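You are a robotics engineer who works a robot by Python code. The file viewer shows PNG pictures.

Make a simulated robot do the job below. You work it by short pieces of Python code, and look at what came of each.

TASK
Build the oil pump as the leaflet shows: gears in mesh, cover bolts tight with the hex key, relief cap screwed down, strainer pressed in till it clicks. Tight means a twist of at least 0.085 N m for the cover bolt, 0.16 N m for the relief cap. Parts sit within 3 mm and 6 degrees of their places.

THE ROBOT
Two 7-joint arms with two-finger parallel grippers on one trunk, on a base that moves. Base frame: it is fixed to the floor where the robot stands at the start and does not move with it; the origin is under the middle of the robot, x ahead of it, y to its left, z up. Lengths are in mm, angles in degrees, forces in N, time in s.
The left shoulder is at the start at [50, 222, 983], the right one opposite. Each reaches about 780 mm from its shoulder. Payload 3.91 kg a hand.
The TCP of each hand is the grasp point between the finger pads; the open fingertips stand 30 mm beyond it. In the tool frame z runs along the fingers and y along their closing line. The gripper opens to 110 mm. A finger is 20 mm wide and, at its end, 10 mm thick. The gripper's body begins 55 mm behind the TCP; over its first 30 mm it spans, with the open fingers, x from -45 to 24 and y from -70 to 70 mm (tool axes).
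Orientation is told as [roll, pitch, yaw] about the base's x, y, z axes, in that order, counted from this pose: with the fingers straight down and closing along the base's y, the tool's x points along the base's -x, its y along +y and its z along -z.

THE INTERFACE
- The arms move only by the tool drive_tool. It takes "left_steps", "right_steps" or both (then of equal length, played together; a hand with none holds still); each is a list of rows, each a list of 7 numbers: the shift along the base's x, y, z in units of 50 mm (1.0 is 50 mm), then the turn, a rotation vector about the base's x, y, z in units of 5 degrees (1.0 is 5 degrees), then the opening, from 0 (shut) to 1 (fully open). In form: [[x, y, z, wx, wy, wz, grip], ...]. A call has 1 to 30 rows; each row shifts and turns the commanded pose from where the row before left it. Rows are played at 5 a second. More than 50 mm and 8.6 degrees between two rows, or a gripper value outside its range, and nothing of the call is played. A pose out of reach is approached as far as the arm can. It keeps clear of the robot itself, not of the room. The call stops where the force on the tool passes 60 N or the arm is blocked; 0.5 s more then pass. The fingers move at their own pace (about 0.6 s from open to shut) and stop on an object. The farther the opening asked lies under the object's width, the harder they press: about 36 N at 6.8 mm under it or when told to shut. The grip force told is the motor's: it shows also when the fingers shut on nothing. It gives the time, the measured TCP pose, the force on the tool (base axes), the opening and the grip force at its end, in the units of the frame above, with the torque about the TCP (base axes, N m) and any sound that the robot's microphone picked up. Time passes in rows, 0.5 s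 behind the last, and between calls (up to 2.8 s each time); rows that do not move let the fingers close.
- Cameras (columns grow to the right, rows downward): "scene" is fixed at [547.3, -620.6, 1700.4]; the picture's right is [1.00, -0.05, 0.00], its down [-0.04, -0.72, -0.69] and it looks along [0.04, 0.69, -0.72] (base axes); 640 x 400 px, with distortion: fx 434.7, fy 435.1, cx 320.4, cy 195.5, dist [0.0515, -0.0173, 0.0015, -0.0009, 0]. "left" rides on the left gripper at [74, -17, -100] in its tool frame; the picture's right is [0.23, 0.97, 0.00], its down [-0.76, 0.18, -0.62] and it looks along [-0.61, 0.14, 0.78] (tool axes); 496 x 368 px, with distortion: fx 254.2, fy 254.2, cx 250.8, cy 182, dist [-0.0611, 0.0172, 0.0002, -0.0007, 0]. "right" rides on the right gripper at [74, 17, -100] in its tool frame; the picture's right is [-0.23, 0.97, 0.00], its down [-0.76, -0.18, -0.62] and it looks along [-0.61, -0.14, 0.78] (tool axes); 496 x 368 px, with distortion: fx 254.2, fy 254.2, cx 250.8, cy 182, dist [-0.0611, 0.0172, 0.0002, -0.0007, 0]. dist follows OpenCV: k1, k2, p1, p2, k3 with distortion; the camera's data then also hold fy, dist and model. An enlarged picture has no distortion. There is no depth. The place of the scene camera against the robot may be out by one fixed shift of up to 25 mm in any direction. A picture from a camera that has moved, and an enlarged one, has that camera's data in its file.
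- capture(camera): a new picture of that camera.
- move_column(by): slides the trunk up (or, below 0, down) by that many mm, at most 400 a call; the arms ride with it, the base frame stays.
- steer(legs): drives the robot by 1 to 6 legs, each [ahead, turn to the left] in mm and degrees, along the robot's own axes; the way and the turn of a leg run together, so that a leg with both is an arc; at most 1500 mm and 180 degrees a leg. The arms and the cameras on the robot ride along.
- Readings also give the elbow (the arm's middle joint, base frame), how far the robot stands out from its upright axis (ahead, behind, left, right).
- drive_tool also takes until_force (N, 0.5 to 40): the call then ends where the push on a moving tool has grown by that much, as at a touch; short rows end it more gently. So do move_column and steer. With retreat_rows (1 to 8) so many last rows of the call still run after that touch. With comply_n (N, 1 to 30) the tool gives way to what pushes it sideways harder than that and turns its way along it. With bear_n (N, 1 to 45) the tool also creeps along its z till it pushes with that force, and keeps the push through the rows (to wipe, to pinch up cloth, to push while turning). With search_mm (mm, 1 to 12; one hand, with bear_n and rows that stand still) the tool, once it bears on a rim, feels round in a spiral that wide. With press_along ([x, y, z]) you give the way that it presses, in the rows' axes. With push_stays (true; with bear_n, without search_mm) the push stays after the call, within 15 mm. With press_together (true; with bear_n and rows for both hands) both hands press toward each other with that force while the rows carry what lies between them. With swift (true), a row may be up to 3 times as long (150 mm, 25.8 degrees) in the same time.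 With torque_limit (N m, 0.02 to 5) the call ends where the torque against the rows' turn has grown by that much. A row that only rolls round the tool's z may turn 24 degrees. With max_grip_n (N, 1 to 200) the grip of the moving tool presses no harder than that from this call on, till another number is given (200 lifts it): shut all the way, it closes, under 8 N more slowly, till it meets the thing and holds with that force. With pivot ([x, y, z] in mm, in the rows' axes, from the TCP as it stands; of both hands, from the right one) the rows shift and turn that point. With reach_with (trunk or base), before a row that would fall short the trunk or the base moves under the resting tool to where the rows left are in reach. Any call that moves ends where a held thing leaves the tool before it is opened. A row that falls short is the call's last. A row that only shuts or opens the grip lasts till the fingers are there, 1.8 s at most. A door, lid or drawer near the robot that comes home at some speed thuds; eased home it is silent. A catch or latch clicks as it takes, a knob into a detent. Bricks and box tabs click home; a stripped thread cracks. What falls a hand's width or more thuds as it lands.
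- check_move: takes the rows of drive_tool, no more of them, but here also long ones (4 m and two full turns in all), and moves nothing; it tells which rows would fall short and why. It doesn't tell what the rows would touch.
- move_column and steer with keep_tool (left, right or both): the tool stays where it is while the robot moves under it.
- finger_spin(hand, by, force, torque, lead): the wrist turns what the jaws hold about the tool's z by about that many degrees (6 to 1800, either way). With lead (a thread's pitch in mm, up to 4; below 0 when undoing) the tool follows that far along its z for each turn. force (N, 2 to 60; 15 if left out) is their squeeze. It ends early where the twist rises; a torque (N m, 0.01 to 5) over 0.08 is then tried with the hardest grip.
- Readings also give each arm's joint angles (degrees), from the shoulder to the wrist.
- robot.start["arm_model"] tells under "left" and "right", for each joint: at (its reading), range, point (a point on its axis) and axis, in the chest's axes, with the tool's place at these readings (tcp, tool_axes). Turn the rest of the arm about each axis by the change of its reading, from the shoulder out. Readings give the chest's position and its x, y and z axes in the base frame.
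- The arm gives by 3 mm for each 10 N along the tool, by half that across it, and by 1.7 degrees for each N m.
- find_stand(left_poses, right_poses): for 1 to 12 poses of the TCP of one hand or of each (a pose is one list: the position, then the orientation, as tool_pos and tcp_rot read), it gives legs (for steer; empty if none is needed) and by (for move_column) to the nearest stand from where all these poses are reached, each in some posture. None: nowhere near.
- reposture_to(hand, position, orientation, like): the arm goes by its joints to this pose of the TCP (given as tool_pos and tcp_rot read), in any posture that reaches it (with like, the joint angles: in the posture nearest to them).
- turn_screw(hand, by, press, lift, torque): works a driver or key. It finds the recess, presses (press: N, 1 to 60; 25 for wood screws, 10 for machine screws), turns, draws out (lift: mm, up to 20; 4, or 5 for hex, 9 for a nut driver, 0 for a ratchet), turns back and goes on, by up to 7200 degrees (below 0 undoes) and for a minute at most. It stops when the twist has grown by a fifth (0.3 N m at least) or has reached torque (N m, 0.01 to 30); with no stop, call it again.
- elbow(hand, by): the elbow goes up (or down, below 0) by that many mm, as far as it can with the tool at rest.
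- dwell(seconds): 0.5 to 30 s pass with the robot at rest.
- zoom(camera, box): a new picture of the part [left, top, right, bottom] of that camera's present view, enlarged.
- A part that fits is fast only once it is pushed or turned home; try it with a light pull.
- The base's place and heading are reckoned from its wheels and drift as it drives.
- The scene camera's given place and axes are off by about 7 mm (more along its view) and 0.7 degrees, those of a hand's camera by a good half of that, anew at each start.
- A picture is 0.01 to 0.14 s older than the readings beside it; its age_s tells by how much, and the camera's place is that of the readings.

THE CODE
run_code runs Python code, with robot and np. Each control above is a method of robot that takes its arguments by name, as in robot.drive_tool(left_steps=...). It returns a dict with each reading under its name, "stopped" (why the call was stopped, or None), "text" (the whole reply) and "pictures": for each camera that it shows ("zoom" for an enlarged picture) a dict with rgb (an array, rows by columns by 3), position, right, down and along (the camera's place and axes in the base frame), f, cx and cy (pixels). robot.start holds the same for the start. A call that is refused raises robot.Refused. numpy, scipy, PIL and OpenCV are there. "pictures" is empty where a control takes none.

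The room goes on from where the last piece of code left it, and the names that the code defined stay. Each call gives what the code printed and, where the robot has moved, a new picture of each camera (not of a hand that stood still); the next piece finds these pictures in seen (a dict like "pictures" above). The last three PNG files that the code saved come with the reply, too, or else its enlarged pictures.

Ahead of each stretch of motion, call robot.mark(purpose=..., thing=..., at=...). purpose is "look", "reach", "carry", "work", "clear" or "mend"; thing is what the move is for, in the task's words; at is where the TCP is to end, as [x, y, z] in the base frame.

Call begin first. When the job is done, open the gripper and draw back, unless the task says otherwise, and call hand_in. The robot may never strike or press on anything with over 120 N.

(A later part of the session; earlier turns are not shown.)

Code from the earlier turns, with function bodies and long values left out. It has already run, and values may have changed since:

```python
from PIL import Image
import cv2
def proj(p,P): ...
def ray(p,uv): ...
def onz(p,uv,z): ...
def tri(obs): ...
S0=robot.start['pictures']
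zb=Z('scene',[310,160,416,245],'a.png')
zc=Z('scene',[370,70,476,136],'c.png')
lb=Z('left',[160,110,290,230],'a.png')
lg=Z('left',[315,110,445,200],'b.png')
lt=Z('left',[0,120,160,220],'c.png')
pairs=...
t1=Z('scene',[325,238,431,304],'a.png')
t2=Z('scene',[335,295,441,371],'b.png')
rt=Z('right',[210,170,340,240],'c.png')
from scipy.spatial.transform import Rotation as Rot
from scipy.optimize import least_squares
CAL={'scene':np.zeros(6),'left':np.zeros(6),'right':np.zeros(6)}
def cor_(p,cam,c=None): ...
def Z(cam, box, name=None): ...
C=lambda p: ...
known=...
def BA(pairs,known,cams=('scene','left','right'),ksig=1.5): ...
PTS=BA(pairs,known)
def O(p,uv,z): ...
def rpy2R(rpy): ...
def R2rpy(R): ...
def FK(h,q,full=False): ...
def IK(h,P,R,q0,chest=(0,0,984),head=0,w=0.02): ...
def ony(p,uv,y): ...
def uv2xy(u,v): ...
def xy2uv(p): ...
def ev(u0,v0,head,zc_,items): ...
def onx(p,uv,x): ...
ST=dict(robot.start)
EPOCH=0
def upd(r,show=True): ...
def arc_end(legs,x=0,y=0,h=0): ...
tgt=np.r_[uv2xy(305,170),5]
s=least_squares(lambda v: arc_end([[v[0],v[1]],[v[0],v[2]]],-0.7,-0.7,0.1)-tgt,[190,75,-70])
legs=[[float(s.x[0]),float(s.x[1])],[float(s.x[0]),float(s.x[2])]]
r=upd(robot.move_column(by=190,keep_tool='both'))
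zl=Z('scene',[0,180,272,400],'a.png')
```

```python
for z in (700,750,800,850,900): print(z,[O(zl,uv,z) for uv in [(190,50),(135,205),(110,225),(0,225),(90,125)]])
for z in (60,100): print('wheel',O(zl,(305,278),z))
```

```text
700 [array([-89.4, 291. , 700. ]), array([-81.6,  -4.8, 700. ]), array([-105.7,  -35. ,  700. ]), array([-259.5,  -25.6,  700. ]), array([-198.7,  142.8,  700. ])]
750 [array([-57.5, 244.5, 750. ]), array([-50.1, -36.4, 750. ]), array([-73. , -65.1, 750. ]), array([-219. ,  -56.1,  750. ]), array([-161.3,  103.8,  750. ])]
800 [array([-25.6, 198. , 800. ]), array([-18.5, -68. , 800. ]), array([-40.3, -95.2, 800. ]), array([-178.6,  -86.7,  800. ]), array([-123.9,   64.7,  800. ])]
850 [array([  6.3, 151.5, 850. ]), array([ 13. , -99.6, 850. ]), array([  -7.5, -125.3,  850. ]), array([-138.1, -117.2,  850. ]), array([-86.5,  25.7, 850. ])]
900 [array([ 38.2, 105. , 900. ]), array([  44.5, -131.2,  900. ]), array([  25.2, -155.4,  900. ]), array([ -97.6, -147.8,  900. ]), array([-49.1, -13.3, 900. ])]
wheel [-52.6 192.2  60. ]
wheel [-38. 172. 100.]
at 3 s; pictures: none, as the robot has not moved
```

```python
robot.mark(purpose='reach',thing='dark gear',at=[587,99,1187])
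EPOCH=1
r=upd(robot.steer(legs=legs))
```

```text
time: 10.4
left_tool_pos: [654.9, 358.2, 1171.5]
left_tcp_rot: [0.0, 0.0, 5.7]
left_wrist_force: [-0.5, 0.4, 0.0]
left_torque: [-0.01, 0.01, 0.0]
left_finger_gap: 110.1
left_grasp_force: 0.0
left_joint angles: [138.4, 27.9, -114.9, 99.8, -48.7, 85.7, -119.3]
left_elbow: [477.6, 586.6, 1367.5]
right_tool_pos: [594.7, 99.7, 1186.1]
right_tcp_rot: [0.0, -0.1, 5.5]
right_wrist_force: [0.0, 0.0, -0.5]
right_torque: [-0.02, -0.04, 0.0]
right_finger_gap: 110.0
right_grasp_force: 0.0
right_joint angles: [155.2, 39.7, -121.2, 118.1, -41.4, 85.2, -117.8]
right_elbow: [472.8, -158.8, 1385.9]
trunk travel left (down, up): [-415.0, 68.0]
robot x, y, heading: [274.1, 221.6, 5.6]
stands out: [437.0, 293.0, 414.0, 469.0]
chest position: [276.0, 219.5, 1172.7]
chest axes: [[0.9954, 0.0963, -0.0001], [-0.0963, 0.9954, 0.0001], [0.0001, 0.0, 1.0]]
at 10 s; pictures: scene, right, left
```

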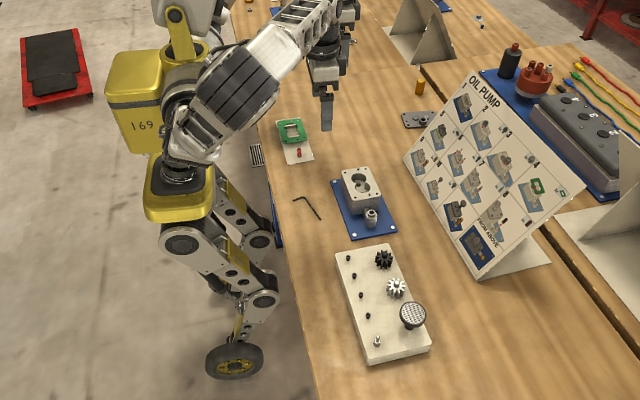

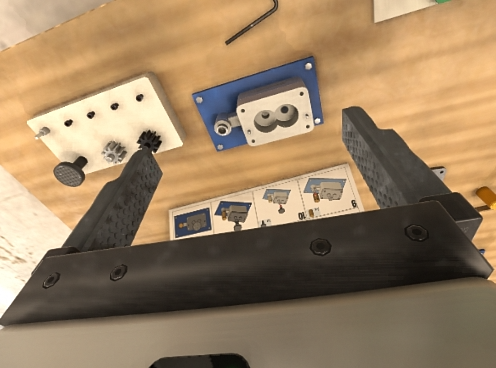

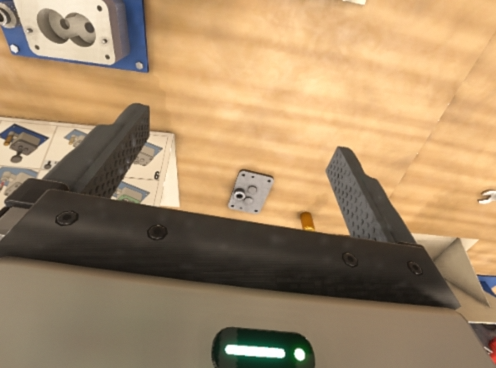

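```python
def Z(cam, box, name=None, up=1):
    r = robot.zoom(camera=cam, box=[int(round(b)) for b in box])
    p = r['pictures']['zoom']; p['cam']=cam; p['ep']=EPOCH
    if name:
        im=p['rgb'] if up==1 else cv2.resize(p['rgb'],None,fx=up,fy=up,interpolation=cv2.INTER_CUBIC)
        Image.fromarray(im).save(name)
    return p
def sheet(ps,name='s.png',up=2,gamma=1.0):
    ims=[cv2.resize(p['rgb'] if isinstance(p,dict) else p,None,fx=up,fy=up,interpolation=cv2.INTER_CUBIC) for p in ps]
    H=max(i.shape[0] for i in ims); ims=[np.pad(i,((0,H-i.shape[0]),(0,0),(0,0))) for i in ims]
    im=np.hstack(ims)
    if gamma!=1: im=(255*(im/255.)**gamma).astype(np.uint8)
    Image.fromarray(im).save(name)
r1b=Z('right',[208,72,328,160],'a.png',2)
r1t=Z('right',[60,85,180,175],'b.png',2)
l1b=Z('left',[0,0,124,90],'c.png',2)
```

```text
at 10 s; pictures: a.png, b.png, c.png
```

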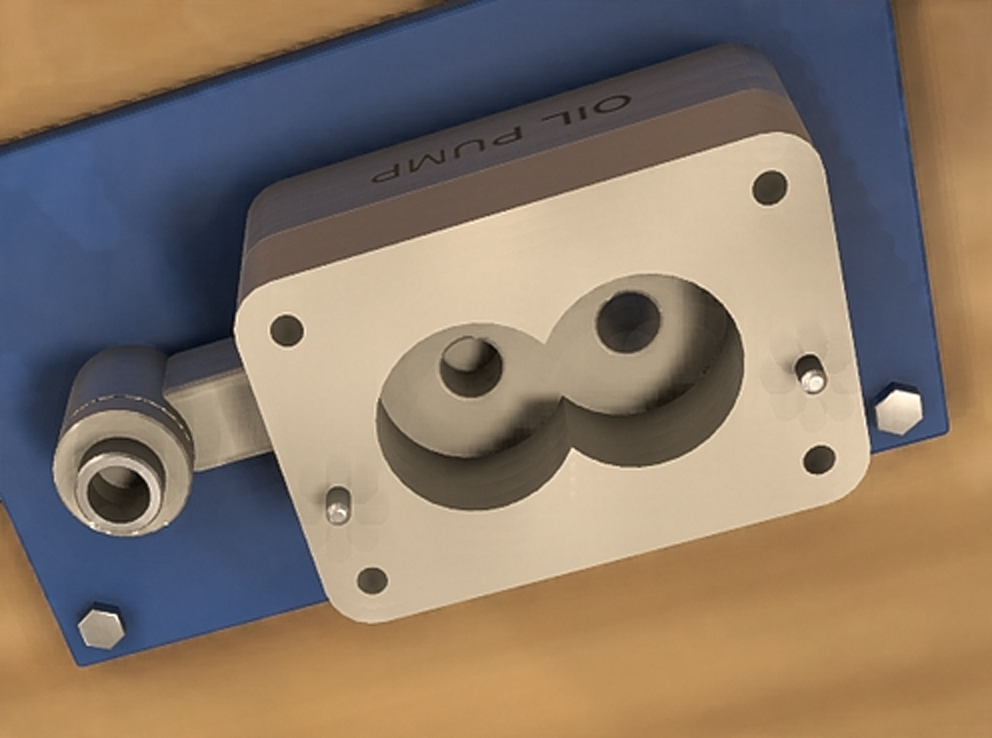

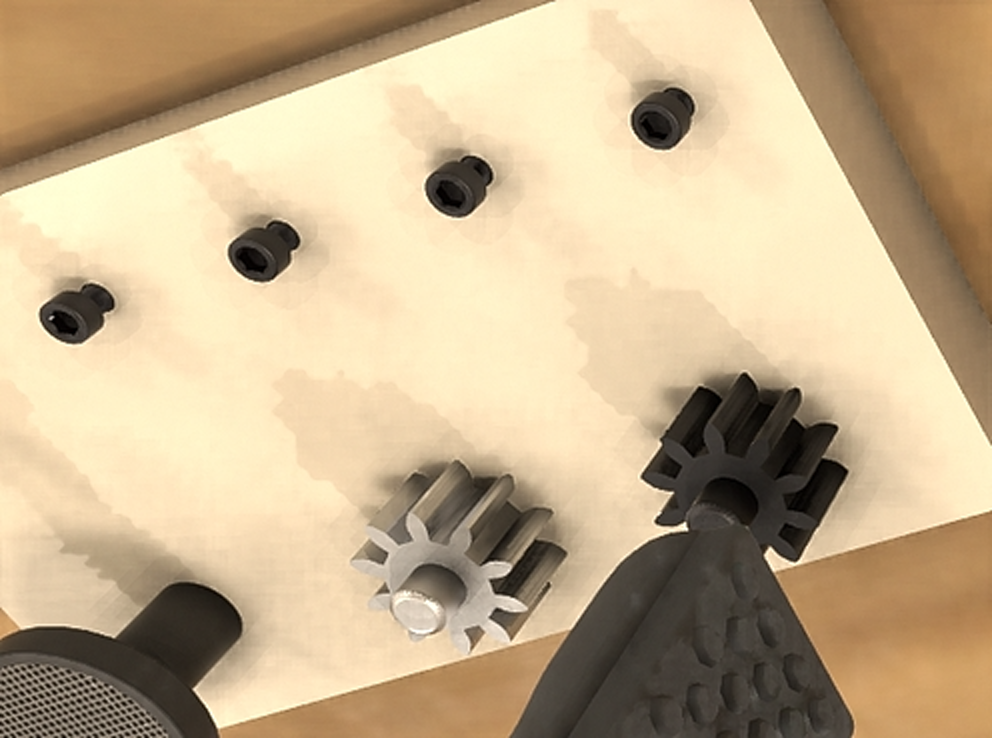

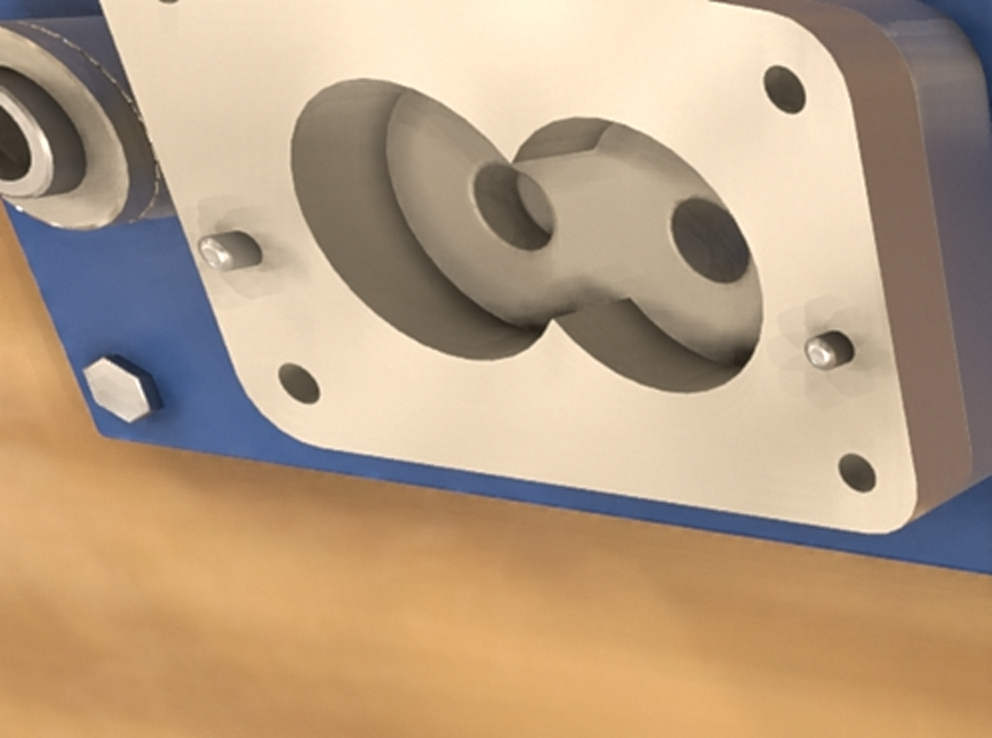

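```python
def pose(h,st=None):
    st=st or ST
    return np.array(st[h+'_tool_pos'],float), rpy2R(st[h+'_tcp_rot'])
def Z(cam, box, name=None, up=1):
    r = robot.zoom(camera=cam, box=[int(round(b)) for b in box])
    p = r['pictures']['zoom']; p['cam']=cam; p['ep']=EPOCH
    if cam!='scene': p['tool']=pose(cam); p['gap']=ST[cam+'_finger_gap']
    if name:
        im=p['rgb'] if up==1 else cv2.resize(p['rgb'],None,fx=up,fy=up,interpolation=cv2.INTER_CUBIC)
        Image.fromarray(im).save(name)
    return p
def draw(p,polys,up=2,gamma=1.0,col=(255,0,0),corr=True):
    im=cv2.resize(p['rgb'],None,fx=up,fy=up,interpolation=cv2.INTER_CUBIC)
    if gamma!=1: im=(255*(im/255.)**gamma).astype(np.uint8)
    im=np.ascontiguousarray(im); q=C(p) if corr else p
    for pl in polys:
        uv=(proj(q,pl)+.5)*up-.5
        if np.abs(uv).max()>2e4: continue
        if len(uv)==1: cv2.drawMarker(im,tuple(int(round(a)) for a in uv[0]),col,cv2.MARKER_CROSS,10,1)
        else: cv2.polylines(im,[np.round(uv*16).astype(np.int32)],False,col,1,cv2.LINE_AA,4)
    return im
def fingers(p):
    P,R=p['tool']; g=p['gap']/2
    return [np.array([[10,s*g,-30],[10,s*g,30],[-10,s*g,30],[-10,s*g,-30]])@R.T+P for s in(-1,1)]
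fr1=Z('right',[95,135,195,235]);fr2=Z('right',[325,95,425,195]);fl1=Z('left',[75,90,175,190]);fl2=Z('left',[310,135,410,235])
sheet([draw(p,fingers(p),gamma=.6,corr=False) for p in (fr1,fr2)],'a.png',1)
sheet([draw(p,fingers(p),gamma=.6,corr=False) for p in (fl1,fl2)],'b.png',1)
for p in (fr1,fl1):
    P,R=p['tool']; print(R.T@(p['position']-P),np.round(R.T@p['along'],4).tolist(),np.round(R.T@p['right'],4).tolist())
```

```text
[  72.7   16.1 -101.4] [-0.6064, -0.1407, 0.7826] [-0.2252, 0.9743, 0.0007]
[  74.6  -16.9 -101.6] [-0.6064, 0.1405, 0.7826] [0.2259, 0.9741, 0.0001]
at 10 s; pictures: a.png, b.png
```

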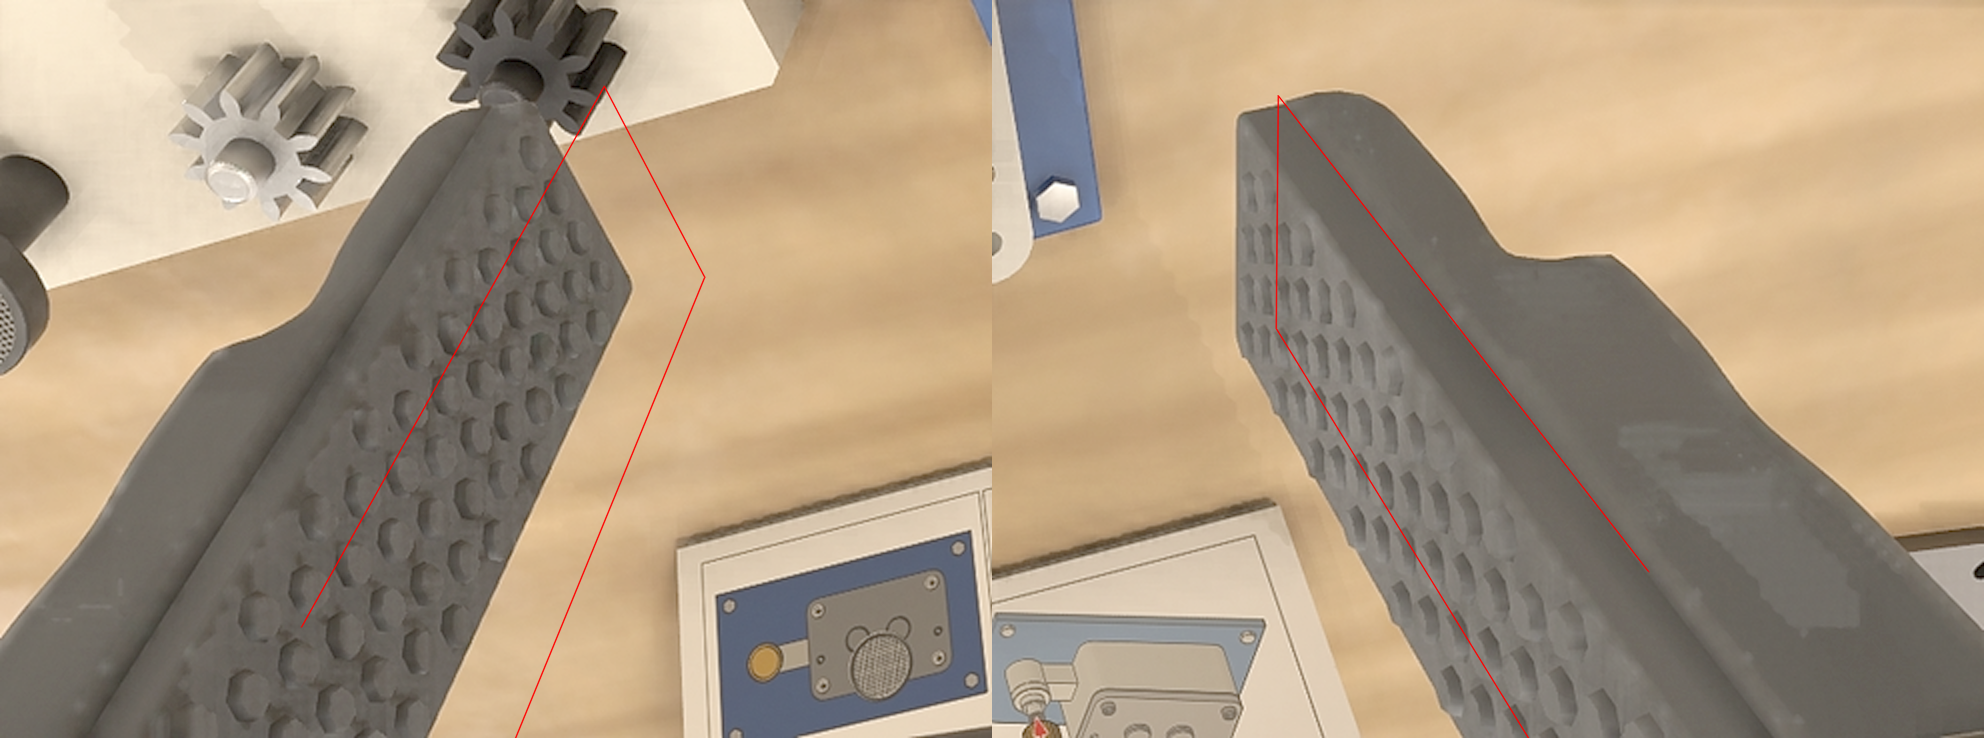

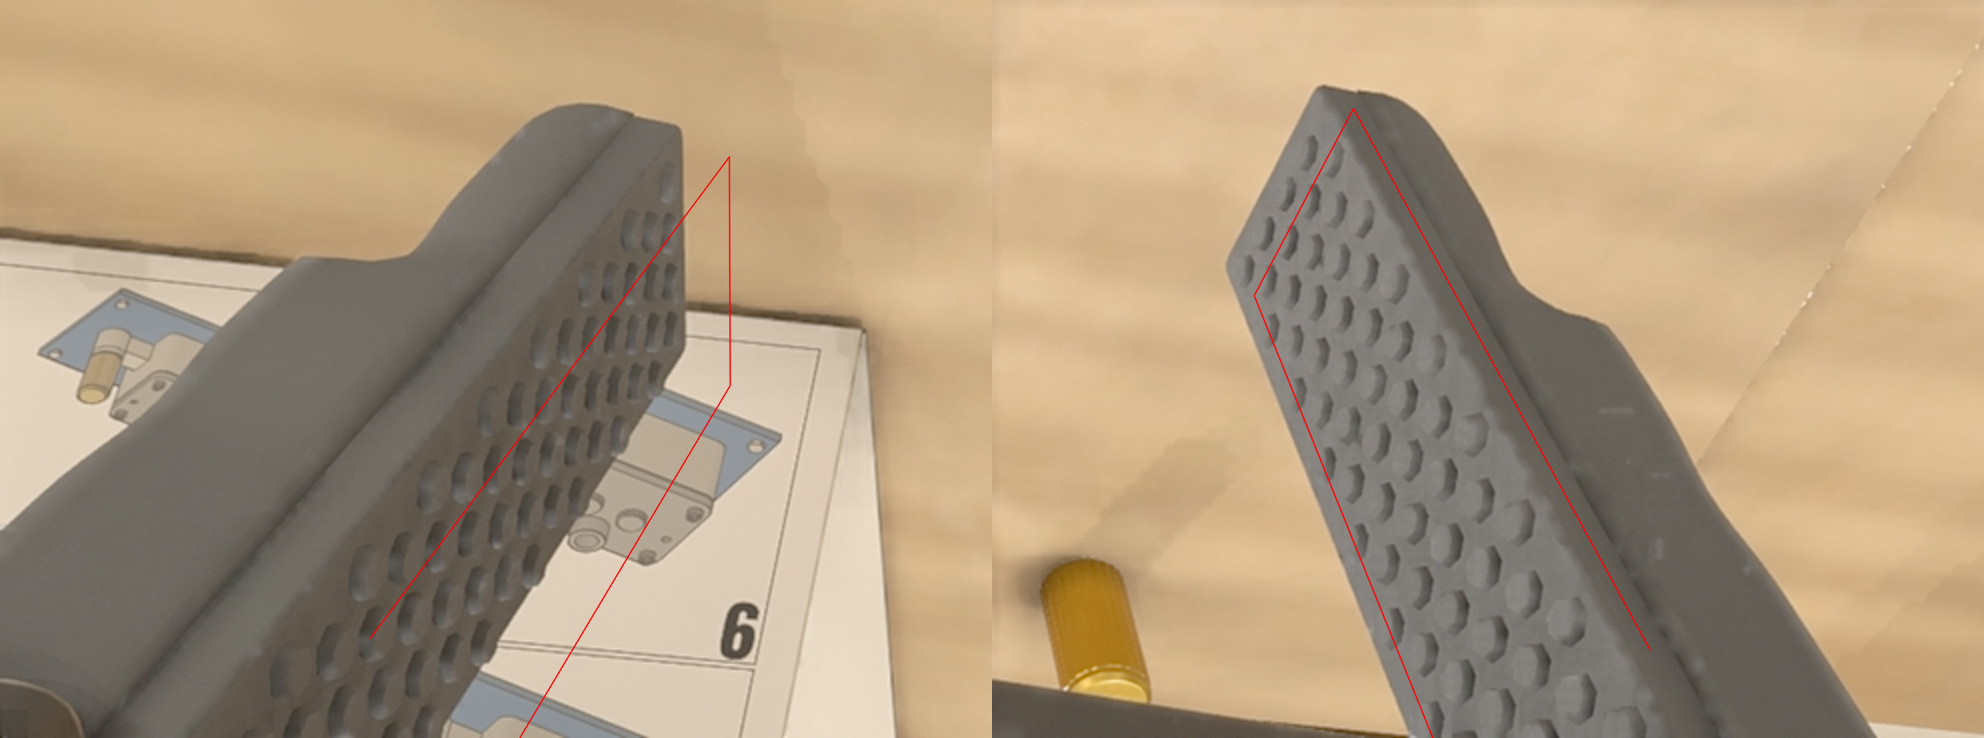

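```python
np.set_printoptions(precision=2,suppress=True,linewidth=160)
for h in('left','right'):
    P,R=pose(h,robot.start); p=S0[h]; print(h,'start',R.T@(p['position']-P),np.round(R.T@p['along'],4).tolist())
    P,R=pose(h); p=r['pictures'].get(h) or seen[h]; print(h,'now',R.T@(p['position']-P),p['position'],seen[h]['position'])
    for i in range(2):
        c=robot.capture(camera=h); print(c.keys() if i==0 else '',c['pictures'][h]['position'],c['text'])
```

```text
left start [  72.73  -18.97 -101.  ] [-0.6071, 0.1403, 0.7821]
left now [  74.64  -16.87 -101.6 ] [ 582.3  334.  1273.1] [ 582.3  334.  1273.1]
dict_keys(['stopped', 'text', 'taken', 'pictures']) [ 582.3  334.  1273.1] taken
 [ 582.3  334.  1273.1] taken
right start [ 72.7  14.9 -99.8] [-0.6078, -0.1414, 0.7814]
right now [  72.72   16.06 -101.43] [ 520.6  108.7 1287.4] [ 520.6  108.7 1287.4]
dict_keys(['stopped', 'text', 'taken', 'pictures']) [ 520.6  108.7 1287.4] taken
 [ 520.6  108.7 1287.4] taken
at 10 s; pictures: none, as the robot has not moved
```

```python
r=upd(robot.dwell(seconds=0.5))
for h in('left','right'):
    P,R=pose(h); p=robot.capture(camera=h)['pictures'][h]; print(h,'now',R.T@(p['position']-P),p['position'],np.round(R.T@p['along'],4).tolist())
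```

```text
time: 10.9
left_tool_pos: [654.8, 358.2, 1171.7]
left_tcp_rot: [0.0, 0.0, 5.7]
left_wrist_force: [-0.1, -0.8, 0.7]
left_mean force: [-0.34, -0.07, 0.25]
left_torque: [0.0, -0.02, -0.01]
left_finger_gap: 110.1
left_grasp_force: 0.1
left_joint angles: [138.4, 27.9, -114.9, 99.8, -48.7, 85.7, -119.2]
left_elbow: [477.6, 586.6, 1367.5]
right_tool_pos: [594.7, 99.7, 1186.0]
right_tcp_rot: [0.0, -0.1, 5.5]
right_wrist_force: [0.4, 0.1, -0.2]
right_mean force: [-0.42, 0.45, 0.11]
right_torque: [0.02, 0.03, 0.02]
right_finger_gap: 110.0
right_grasp_force: 0.0
right_joint angles: [155.2, 39.7, -121.3, 118.1, -41.4, 85.2, -117.8]
right_elbow: [472.8, -158.8, 1385.9]
trunk travel left (down, up): [-415.0, 68.0]
robot x, y, heading: [274.2, 221.6, 5.6]
stands out: [437.0, 293.0, 414.0, 469.0]
chest position: [276.0, 219.5, 1172.7]
chest axes: [[0.9954, 0.0961, 0.0], [-0.0961, 0.9954, 0.0], [0.0, 0.0, 1.0]]
left now [  74.64  -16.87 -101.5 ] [ 582.2  334.  1273.2] [-0.6067, 0.1403, 0.7824]
right now [  72.82   16.07 -101.53] [ 520.5  108.7 1287.4] [-0.6063, -0.1411, 0.7827]
at 11 s; pictures: scene
```

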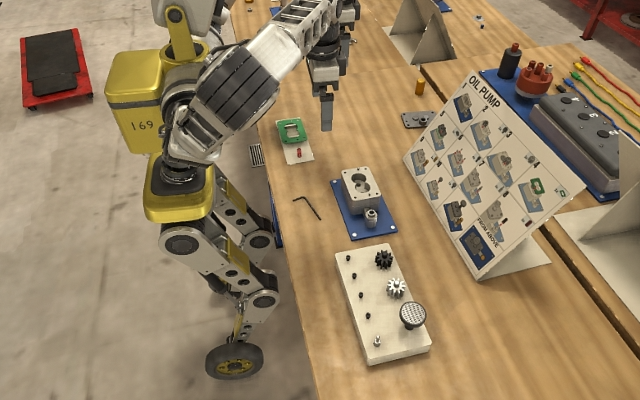

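```python
from scipy import ndimage as ndi
def gray(p): return p['rgb'].astype(np.float32).mean(2)
def edge_pts(p,a,b,n=8,w=5,up=2):
    # subpixel edge points near the segment a-b (given in up-scaled px)
    g=ndi.gaussian_filter(gray(p),0.7); a=(np.array(a)+.5)/up-.5; b=(np.array(b)+.5)/up-.5
    d=(b-a)/np.linalg.norm(b-a); nr=np.array([-d[1],d[0]]); out=[]; s=np.arange(-w,w+.01,.1)
    for t in np.linspace(0,1,n):
        c=a+(b-a)*t; pr=0
        for k in(-1,0,1):
            xy=c+k*d+s[:,None]*nr; pr=pr+ndi.map_coordinates(g,[xy[:,1],xy[:,0]],order=3)
        i=np.argmax(np.abs(np.gradient(pr))); out.append(c+s[i]*nr)
    return np.array(out)
def blob(p,uv,r,up=1,dark=True):
    uv=(np.array(uv,float)+.5)/up-.5; r=r/up; g=gray(p)
    if not dark: g=255-g
    yy,xx=np.mgrid[:g.shape[0],:g.shape[1]]
    for _ in range(2):
        d=np.hypot(xx-uv[0],yy-uv[1]); lo=np.median(g[d<r*.5]); hi=np.median(g[(d>r*1.35)&(d<r*1.7)])
        w=np.clip((hi-g)/(hi-lo)*2-.5,0,1)*(d<r*1.5)
        uv=np.array([(w*xx).sum(),(w*yy).sum()])/w.sum()
    return uv
FE={'right':[(fr1,-1,'tip',edge_pts(fr1,(553,145),(624,270))),(fr1,-1,'far',edge_pts(fr1,(622,312),(440,715))),
             (fr2,1,'tip',edge_pts(fr2,(245,135),(245,330))),(fr2,1,'far',edge_pts(fr2,(262,375),(470,725)))],
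    'left':[(fl1,-1,'tip',edge_pts(fl1,(682,145),(685,340))),(fl1,-1,'far',edge_pts(fl1,(675,372),(452,712))),
            (fl2,1,'tip',edge_pts(fl2,(320,98),(241,248))),(fl2,1,'far',edge_pts(fl2,(243,287),(430,720)))]}
for h in FE:
    for p,s,k,e in FE[h]:
        c=e.mean(0); _,_,Vt=np.linalg.svd(e-c); print(h,s,k,np.round((e-c)@Vt[1],1))
NOM={}
for h,p in(('left',fl1),('right',fr1)):
    P,R=p['tool']; Rc=R.T@np.stack([p['right'],p['down'],p['along']],1); U,_,Vt=np.linalg.svd(Rc)
    NOM[h]=(np.array([74,-17 if h=='left' else 17,-100.]),U@Vt)
def mount(h,c): return NOM[h][0]+c[:3], Rot.from_rotvec(np.radians(c[3:])).as_matrix()@NOM[h][1]
def fres(h,c,w=10,zt=30,g=55,taper=0):
    t,Rc=mount(h,c); r=[]
    for p,s,k,e in FE[h]:
        d=np.c_[(e[:,0]-p['cx'])/p['f'],(e[:,1]-p['cy'])/p['f'],np.ones(len(e))]@Rc.T
        A,u=(np.array([0,s*g,zt]),np.array([1,0,0.])) if k=='tip' else (np.array([-w,s*g,30]),np.array([taper,0,1.]))
        n=np.cross(d,u); n/=np.linalg.norm(n,axis=1)[:,None]; r+=list(n@(A-t))
    return np.array(r)
for h in FE:
    for sg in (.3,3):
        s=least_squares(lambda c: np.r_[fres(h,c)/.2,c/[3,3,3,sg,sg,sg]],np.zeros(6)); print(h,sg,s.x,np.abs(fres(h,s.x)).max())
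```

```text
right -1 tip [ 0. -0.  0. -0.  0.  0. -0.  0.]
right -1 far [-0. -0.  0.  0. -0. -0.  0.  0.]
right 1 tip [-0.   0.   0.   0.1 -0.1 -0.1 -0.   0.1]
right 1 far [-0.3 -0.3  0.9 -0.2 -0.1 -0.  -0.  -0. ]
left -1 tip [-0.  -0.   0.1 -0.  -0.1  0.   0.   0. ]
left -1 far [-0.1 -0.1 -0.   0.7 -0.1 -0.3  0.2 -0.2]
left 1 tip [-0.  -0.   0.   0.   0.   0.  -0.1  0. ]
left 1 far [-3.  -1.3  0.5  2.3  3.4  4.1 -1.5 -4.5]
right 0.3 [-3.55  3.11  2.51  0.11 -0.04 -0.34] 0.14646789306697175
right 3 [-3.38  2.49  2.43 -0.03 -0.06 -0.54] 0.11422732616660995
left 0.3 [-3.33  1.64 -2.73 -0.65  0.71 -0.34] 1.0148029978238677
left 3 [-4.78  0.05 -3.34 -1.03  1.37 -0.79] 0.7391215171230623
at 11 s; pictures: none, as the robot has not moved
```

```python
FE['left'][3]=(fl2,1,'far',edge_pts(fl2,(243,287),(410,720),w=4))
e=FE['left'][3][3]; c=e.mean(0); _,_,Vt=np.linalg.svd(e-c); print(np.round((e-c)@Vt[1],1),e*2)
for h in FE:
    for sg in (.3,3):
        s=least_squares(lambda c: np.r_[fres(h,c)/.2,c/[3,3,3,sg,sg,sg]],np.zeros(6)); print(h,sg,s.x,np.abs(fres(h,s.x)).max())
Image.fromarray(draw(fl2,[],gamma=.6)).save('a.png')
s1b=Z('scene',[325,160,415,235],'b.png',2)
l1c=Z('left',[215,160,325,240],'c.png',2)
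```

```text
[-0.  -0.   0.   0.   0.1 -0.1  0.  -0. ] [[240.07 287.44]
 [264.49 349.08]
 [288.72 410.79]
 [313.14 472.43]
 [337.37 534.14]
 [361.97 595.71]
 [386.2  657.43]
 [410.62 719.07]]
right 0.3 [-3.55  3.11  2.51  0.11 -0.04 -0.34] 0.14646789306697175
right 3 [-3.38  2.49  2.43 -0.03 -0.06 -0.54] 0.11422732616660995
left 0.3 [-1.43  3.15 -1.99 -0.19 -0.07 -0.11] 0.08209714545828058
left 3 [-1.29  2.52 -1.77 -0.34 -0.19 -0.28] 0.0905198075521955
at 11 s; pictures: a.png, b.png, c.png
```

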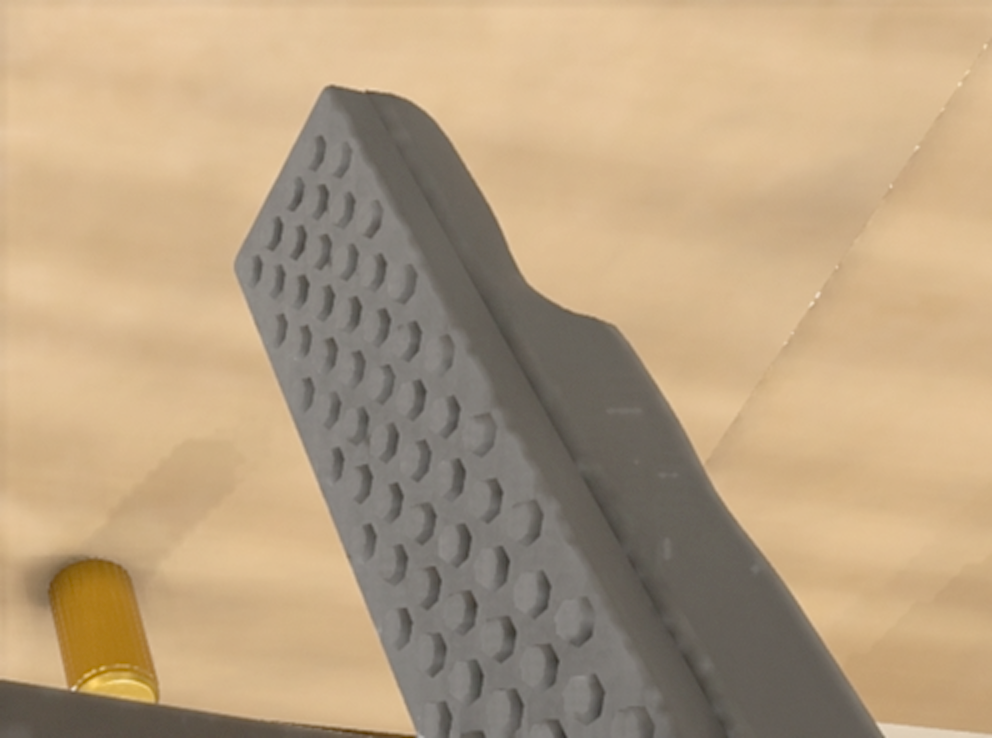

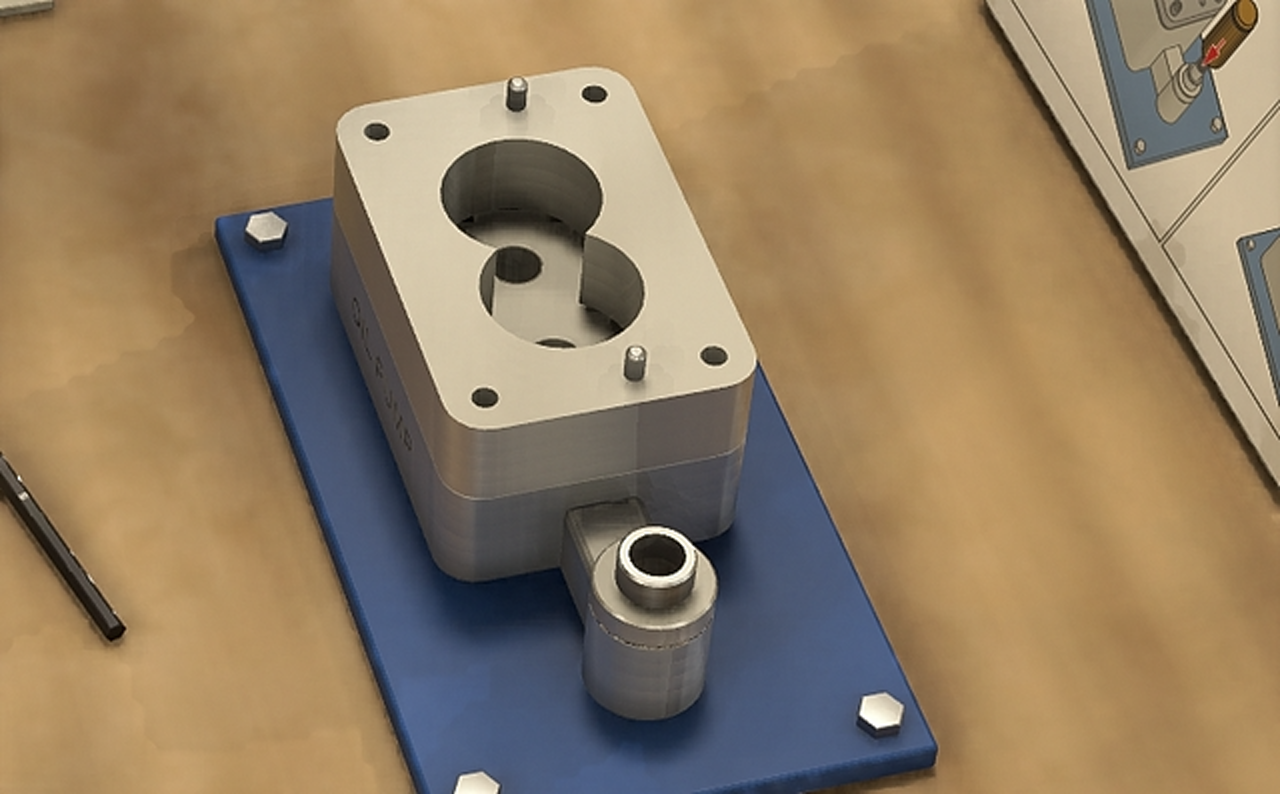

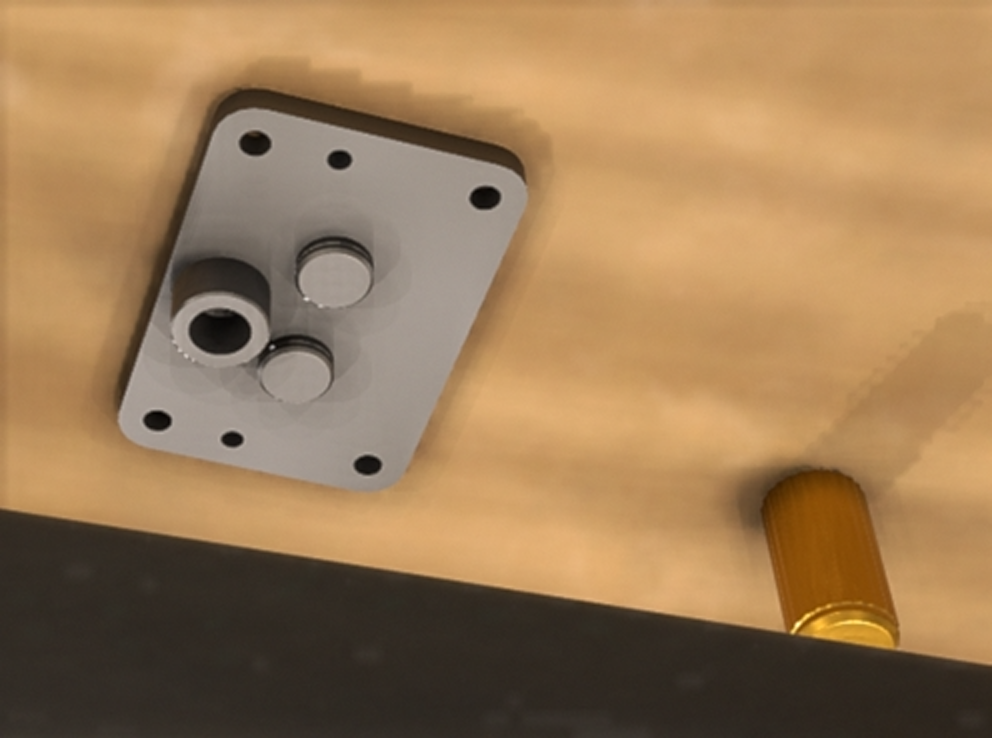

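```python
VIEWS={}
def regview(p,tool=None):
    h=p['cam']
    if h=='scene': return p
    key=(h,)+tuple(np.round(p['position'],0))
    for k,v in VIEWS.items():
        if k[0]==h and v['ep']==p['ep'] and np.linalg.norm(v['campos']-p['position'])<.35 and np.linalg.norm(v['camR'][:,2]-p['along'])<2e-3 and np.linalg.norm(v['camR'][:,0]-p['right'])<2e-3: p['view']=k; return p
    Pt,Rt=tool or p['tool']
    Rc=np.stack([p['right'],p['down'],p['along']],1); U,_,Vt=np.linalg.svd(Rc); Rc=U@Vt
    R=Rc@NOM[h][1].T; Pc=p['position']-R@NOM[h][0]
    key=key+(len(VIEWS),)
    VIEWS[key]=dict(h=h,ep=p['ep'],Pt=Pt,Pc=Pc,P=(Pt+Pc)/2,R=R,c=np.zeros(6),campos=p['position'].copy(),camR=Rc); p['view']=key
    return p
for p in (lb,lg,lt,S0['left']): p['ep']=0; regview(p,pose('left',robot.start))
for p in (rt,S0['right']): p['ep']=0; regview(p,pose('right',robot.start))
for p in (r1b,r1t): regview(p,pose('right'))
for p in (l1b,l1c): regview(p,pose('left'))
MNT={'right':np.array([-3.55,3.11,2.51,0.11,-0.04,-0.34]),'left':np.array([-1.43,3.15,-1.99,-0.19,-0.07,-0.11])}
EP={0:np.zeros(3),1:np.zeros(3)}; PIV=np.array([688,133,0.]); FG=np.array([10,30,55.])
def rv(a): return cv2.Rodrigues(np.radians(np.asarray(a,float)))[0]
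def epT(e):
    R=rv([0,0,e[2]]); return R, PIV-R@PIV+[e[0],e[1],0]
def toolw(v,c=None,e=None):
    c=v['c'] if c is None else c; Re,te=epT(EP[v['ep']] if e is None else e)
    return Re@(v['P']+c[:3])+te, Re@rv(c[3:])@v['R']
def C(p,c=None,e=None,m=None,sc=None):
    if p['cam']=='scene': return cor_(p,'scene',sc)
    v=VIEWS[p['view']]; P,R=toolw(v,c,e); t,Rc=mount(v['h'],MNT[v['h']] if m is None else m)
    q=dict(p); q['position']=P+R@t; q['right'],q['down'],q['along']=(R@Rc).T
    return q
def Z(cam, box, name=None, up=1):
    r = robot.zoom(camera=cam, box=[int(round(b)) for b in box])
    p = r['pictures']['zoom']; p['cam']=cam; p['ep']=EPOCH
    if cam!='scene': p['tool']=pose(cam); p['gap']=ST[cam+'_finger_gap']; regview(p)
    if name:
        im=p['rgb'] if up==1 else cv2.resize(p['rgb'],None,fx=up,fy=up,interpolation=cv2.INTER_CUBIC)
        Image.fromarray(im).save(name)
    return p
OBS={}
def add(n,p,uv,up=2,r=None,sig=None):
    uv=blob(p,uv,r,up) if r else (np.array(uv,float)+.5)/up-.5
    OBS.setdefault(n,[]).append((p,uv,sig or (.35 if r else .9)))
# holes: A=(-u,-v) B=(-u,+v) Cc=(+u,+v) D=(+u,-v)
for p,up,rr,L in [(s1b,2,12,dict(hA=(485,398),hB=(376,131),hC=(594,94),hD=(714,356))),(r1b,2,16,dict(hA=(286,330),hB=(770,188),hC=(818,460),hD=(372,580))),
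               (l1b,2,21,dict(hB=(784,89),hC=(857,472),hD=(299,383))),(lb,1,4.5,dict(hA=(200.5,287),hB=(342,292)))]:
    for n,uv in L.items(): add(n,p,uv,up,rr)
for p,up,L in [(s1b,2,dict(dP=(517,83),dM=(636,352),rel=(657,553),pbB=(266,228),pbD=(881,711),fl1=(518,264))),
   (r1b,2,dict(dP=(813,378),dM=(338,512),rel=(120,492),pbD=(101,629),pbC=(899,411),fl1=(628,321),fl2=(471,366))),
   (l1b,2,dict(dP=(820,352),dM=(210,252),pbD=(116,390),fl1=(710,240),fl2=(512,205))),
   (lb,1,dict(rel=(136,301),pbB=(376.5,219.5),pbA=(99,210),pbC=(364.5,320.5))),(zb,1,dict(pbA=(280.5,348.5))),
   (t1,1,dict(b1=(140.5,113),b2=(177.5,220),b3=(217.5,335),g2=(434,265),g1=(359,91))),(t2,1,dict(b4=(215.5,103))),
   (rt,1,dict(b1=(407.5,192),b2=(326,214),b3=(247.5,236),b4=(172.5,257))),
   (r1t,2,dict(b1=(655,126),b2=(450,194),b3=(252,260),b4=(62,322),g2=(415,612),g1=(712,516)))]:
    for n,uv in L.items(): add(n,p,uv,up)
for p,up,rr,L in [(l1c,2,13,dict(cv1=(255,143),cv2=(485,197),cv3=(367,464))),(zc,1,5.5,dict(cv1=(233.5,329.5),cv2=(208.5,265),cv3=(378,254)))]:
    for n,uv in L.items(): add(n,p,uv,up,rr)
add('cvboss',l1c,(220,331));add('cvboss',zc,(322,296),1)
for n,k in (('gA','gasket h -x-y'),('gB','gasket h -x+y'),('gC','gasket h +x+y'),('gD','gasket h +x-y'),('keytip','key tip')):
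    for p,uv in pairs[k]: add(n,p,uv,1)
KNOWN=[(p,uv,P,0) for p,uv,P in known]
FIXEP=1
def BA(verbose=True):
    global PTS,FG
    names=[n for n in OBS if len({id(o[0]) if o[0]['cam']=='scene' else o[0]['view'] for o in OBS[n]})>1]
    X0=np.array([tri([(C(p),uv) for p,uv,s in OBS[n]])[0] for n in names])
    vk=list({o[0]['view'] for n in names for o in OBS[n] if o[0]['cam']!='scene'}); eps=[e for e in EP if e!=FIXEP]
    pics={id(o[0]):o[0] for n in names for o in OBS[n]}
    grp={i:[(j,o[1],o[2]) for j,n in enumerate(names) for o in OBS[n] if id(o[0])==i] for i in pics}
    grp={i:(np.array([a[0] for a in g]),np.array([a[1] for a in g]),np.array([a[2] for a in g])) for i,g in grp.items()}
    def unpack(x):
        sc=x[:6]; m={'left':x[6:12],'right':x[12:18]}; fg=x[18:21]; i=21
        e={FIXEP:EP[FIXEP]}
        for k in eps: e[k]=x[i:i+3]; i+=3
        c={}
        for k in vk: c[k]=x[i:i+6]; i+=6
        return sc,m,fg,e,c,x[i:].reshape(-1,3)
    def res(x):
        sc,m,fg,e,c,X=unpack(x); r=[]
        for i,p in pics.items():
            q=C(p,sc=sc) if p['cam']=='scene' else C(p,c[p['view']],e[p['ep']],m[p['cam']])
            j,uv,sg=grp[i]; r.append(((proj(q,X[j])-uv)/sg[:,None]).ravel())
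        for p,uv,P,ep in KNOWN:
            Re,te=epT(e[ep]); r.append((proj(C(p,sc=sc),Re@P+te)[0]-uv)/6)
        r.append(sc/[15,15,15,.6,.6,.6]); r.append((fg-[10,30,55])/[.3,.4,.3])
        for h in m: r.append(m[h]/[3,3,3,.3,.3,.3]); r.append(fres(h,m[h],*fg)/.25)
        for k in eps: r.append(e[k]/[8,8,1.])
        for k in vk: r.append(c[k]/[.5,.5,.5,.06,.06,.06])
        return np.concatenate(r)
    x0=np.concatenate([CAL['scene'],MNT['left'],MNT['right'],FG]+[EP[k] for k in eps]+[VIEWS[k]['c'] for k in vk]+[X0.ravel()])
    s=least_squares(res,x0,loss='soft_l1',f_scale=2,x_scale='jac',max_nfev=30)
    sc,m,FG,e,c,X=unpack(s.x); CAL['scene']=sc; MNT.update(m); EP.update(e)
    for k in vk: VIEWS[k]['c']=c[k]
    PTS=dict(zip(names,X))
    print('cost',round(s.cost,1),'n',len(s.fun)-len(s.x),'scene',sc,'\nmnt',MNT,'fg',FG,'ep',EP)
    if verbose:
        for k in sorted(vk,key=lambda k:k[-1]): v=VIEWS[k]; print(k[0],k[-1],'c',v['c'],'tool-avg',v['Pt']-v['P'])
        for n in names: print(n,PTS[n],[round(float(np.linalg.norm(proj(C(p),PTS[n])[0]-uv)),1) for p,uv,s_ in OBS[n]])
BA()
```

```text
cost 19.0 n 128 scene [ 1.13 17.8  -7.13 -0.78  0.29  0.49] 
mnt {'right': array([-3.14,  2.61,  1.53, -0.02,  0.12, -0.54]), 'left': array([-1.03,  3.05, -2.75, -0.21,  0.01, -0.09])} fg [ 9.87 29.97 55.27] ep {0: array([ 5.86, -6.47, -0.07]), 1: array([0., 0., 0.])}
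left 0 c [-0.08 -0.05 -0.12 -0.    0.01 -0.  ] tool-avg [-0.68  1.   -0.53]
right 1 c [-0.14 -0.   -0.09 -0.01  0.02  0.  ] tool-avg [-0.74  1.09  0.03]
right 2 c [-0.05  0.16  0.43  0.   -0.01  0.01] tool-avg [-0.68  0.41 -0.76]
left 3 c [ 0.03 -0.12 -0.11  0.01 -0.01 -0.01] tool-avg [ 0.28 -0.03 -0.7 ]
hA [676.44  80.71 912.24] [0.2, 0.1, 0.1]
hB [660.49 170.96 911.94] [0.0, 0.1, 0.1, 0.1]
hC [715.41 180.77 912.01] [0.2, 0.1, 0.1]
hD [731.37  90.54 912.15] [0.2, 0.1, 0.0]
dP [695.31 178.25 918.84] [0.7, 0.9, 0.3]
dM [711.64  85.9  919.68] [0.4, 0.9, 0.5]
rel [711.66  40.9  900.1 ] [0.7, 0.3, 1.0]
pbB [636.14 190.34 860.81] [0.0, 0.0]
pbD [764.62  22.55 862.01] [0.2, 0.4, 0.2]
fl1 [693.04 146.71 887.93] [1.6, 0.5, 0.4]
pbC [731.23 206.97 862.88] [0.1, 0.1]
fl2 [698.29 114.75 888.38] [0.0, 0.0]
pbA [668.76   5.18 862.51] [0.7, 0.5]
b1 [642.49 -80.87 895.54] [0.4, 0.6, 0.3]
b2 [ 650.76 -127.58  895.27] [0.3, 0.1, 0.3]
b3 [ 659.12 -174.61  895.29] [0.3, 0.2, 0.4]
g2 [ 733.02 -165.42  917.62] [0.1, 0.2]
g1 [718.86 -91.7  917.02] [1.7, 2.3]
b4 [ 667.33 -221.59  895.24] [0.2, 0.4, 0.3]
cv1 [884.99 425.22 857.6 ] [0.0, 0.0]
cv2 [882.94 481.04 857.5 ] [0.0, 0.0]
cv3 [974.54 484.45 857.55] [0.0, 0.0]
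cvboss [930.29 431.4  871.92] [0.0, 0.1]
gA [505.46 365.49 863.59] [0.1, 0.1]
gB [489.15 457.24 862.16] [0.2, 0.2]
gC [544.58 467.33 861.87] [0.1, 0.1]
gD [560.25 374.76 863.87] [0.0, 0.0]
keytip [590.31  65.41 852.3 ] [0.1, 0.1]
at 11 s; pictures: none, as the robot has not moved
```

```python
def body():
    global BC,BTH,BU,BV
    H=np.array([PTS[n] for n in('hA','hB','hC','hD')]); BC=H.mean(0)
    v=(H[1]-H[0]+H[2]-H[3])[:2]; u=(H[3]-H[0]+H[2]-H[1])[:2]
    BTH=np.degrees(np.arctan2(u[1]-v[0],u[0]+v[1])); BU=np.array([np.cos(np.radians(BTH)),np.sin(np.radians(BTH)),0]); BV=np.array([-BU[1],BU[0],0])
    print('body',BC,BTH,np.linalg.norm(u)/2,np.linalg.norm(v)/2)
body()
def B(u,v,z=0): return BC+BU*u+BV*v+[0,0,z]
def toB(P): d=np.asarray(P)-BC; return np.array([d@BU,d@BV,d[2]])
for n in('dP','dM','rel','fl1','fl2','g1','g2','b1','b2','b3','b4'): print(n,toB(PTS[n]))
def ortho(p,c,half,res=10,gamma=1,th=None,grid=True,polys=()):
    # top view: picture right = -v (robot's right), up = +u
    th=BTH if th is None else th; U=np.array([np.cos(np.radians(th)),np.sin(np.radians(th)),0]); V=np.array([-U[1],U[0],0])
    hv,hu=(half,half) if np.isscalar(half) else half
    a=(np.arange(int(2*hv*res))+.5)/res-hv; b=(np.arange(int(2*hu*res))+.5)/res-hu; A,Bb=np.meshgrid(a,b)
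    P=np.asarray(c)-A.reshape(-1,1)*V-Bb.reshape(-1,1)*U
    uv=proj(C(p),P).astype(np.float32).reshape(len(b),len(a),2)
    im=cv2.remap(p['rgb'],uv[...,0],uv[...,1],cv2.INTER_CUBIC)
    if gamma!=1: im=(255*(im/255.)**gamma).astype(np.uint8)
    if grid:
        for x in range(-int(hv//10)*10,int(hv)+1,10):
            for y in range(-int(hu//10)*10,int(hu)+1,10):
                cv2.drawMarker(im,(int((x+hv)*res),int((y+hu)*res)),(255,0,0) if x or y else (0,255,0),cv2.MARKER_CROSS,7,1)
    for pl in polys:
        d=np.asarray(pl)-c; q=np.c_[(-d@V+hv)*res-.5,(-d@U+hu)*res-.5]
        cv2.polylines(im,[np.round(q*16).astype(np.int32)],False,(0,255,255),1,cv2.LINE_AA,4)
    return im
def circ(c,r,R=np.eye(3),n=48):
    a=np.linspace(0,2*np.pi,n+1); return np.asarray(c)+r*np.c_[np.cos(a),np.sin(a),0*a]@R.T
sheet([ortho(r1b,BC,(60,45))],'a.png',1)
for nm,f in(('g2','b.png'),('g1','c.png')):
    rows=[np.hstack([ortho(p,PTS[nm]-[0,0,dz],25,8,gamma=.6 if nm=='g1' else 1.2) for dz in(0,10,12,14)]) for p in(t1,r1t)]
    Image.fromarray(np.vstack(rows)).save(f)
```

```text
body [695.93 130.75 912.09] 10.069773170508858 55.79723378772404 91.6349380563971
dP [ 7.7  46.88  6.75]
dM [  7.63 -46.91   7.6 ]
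rel [ -0.22 -91.21 -11.99]
fl1 [ -0.06  16.23 -24.16]
fl2 [ -0.48 -16.16 -23.71]
g1 [ -16.32 -223.03    4.94]
g2 [ -15.26 -298.09    5.53]
b1 [ -89.61 -199.01  -16.54]
b2 [ -89.65 -246.44  -16.81]
b3 [ -89.64 -294.21  -16.79]
b4 [ -89.76 -341.91  -16.85]
at 11 s; pictures: a.png, b.png, c.png
```

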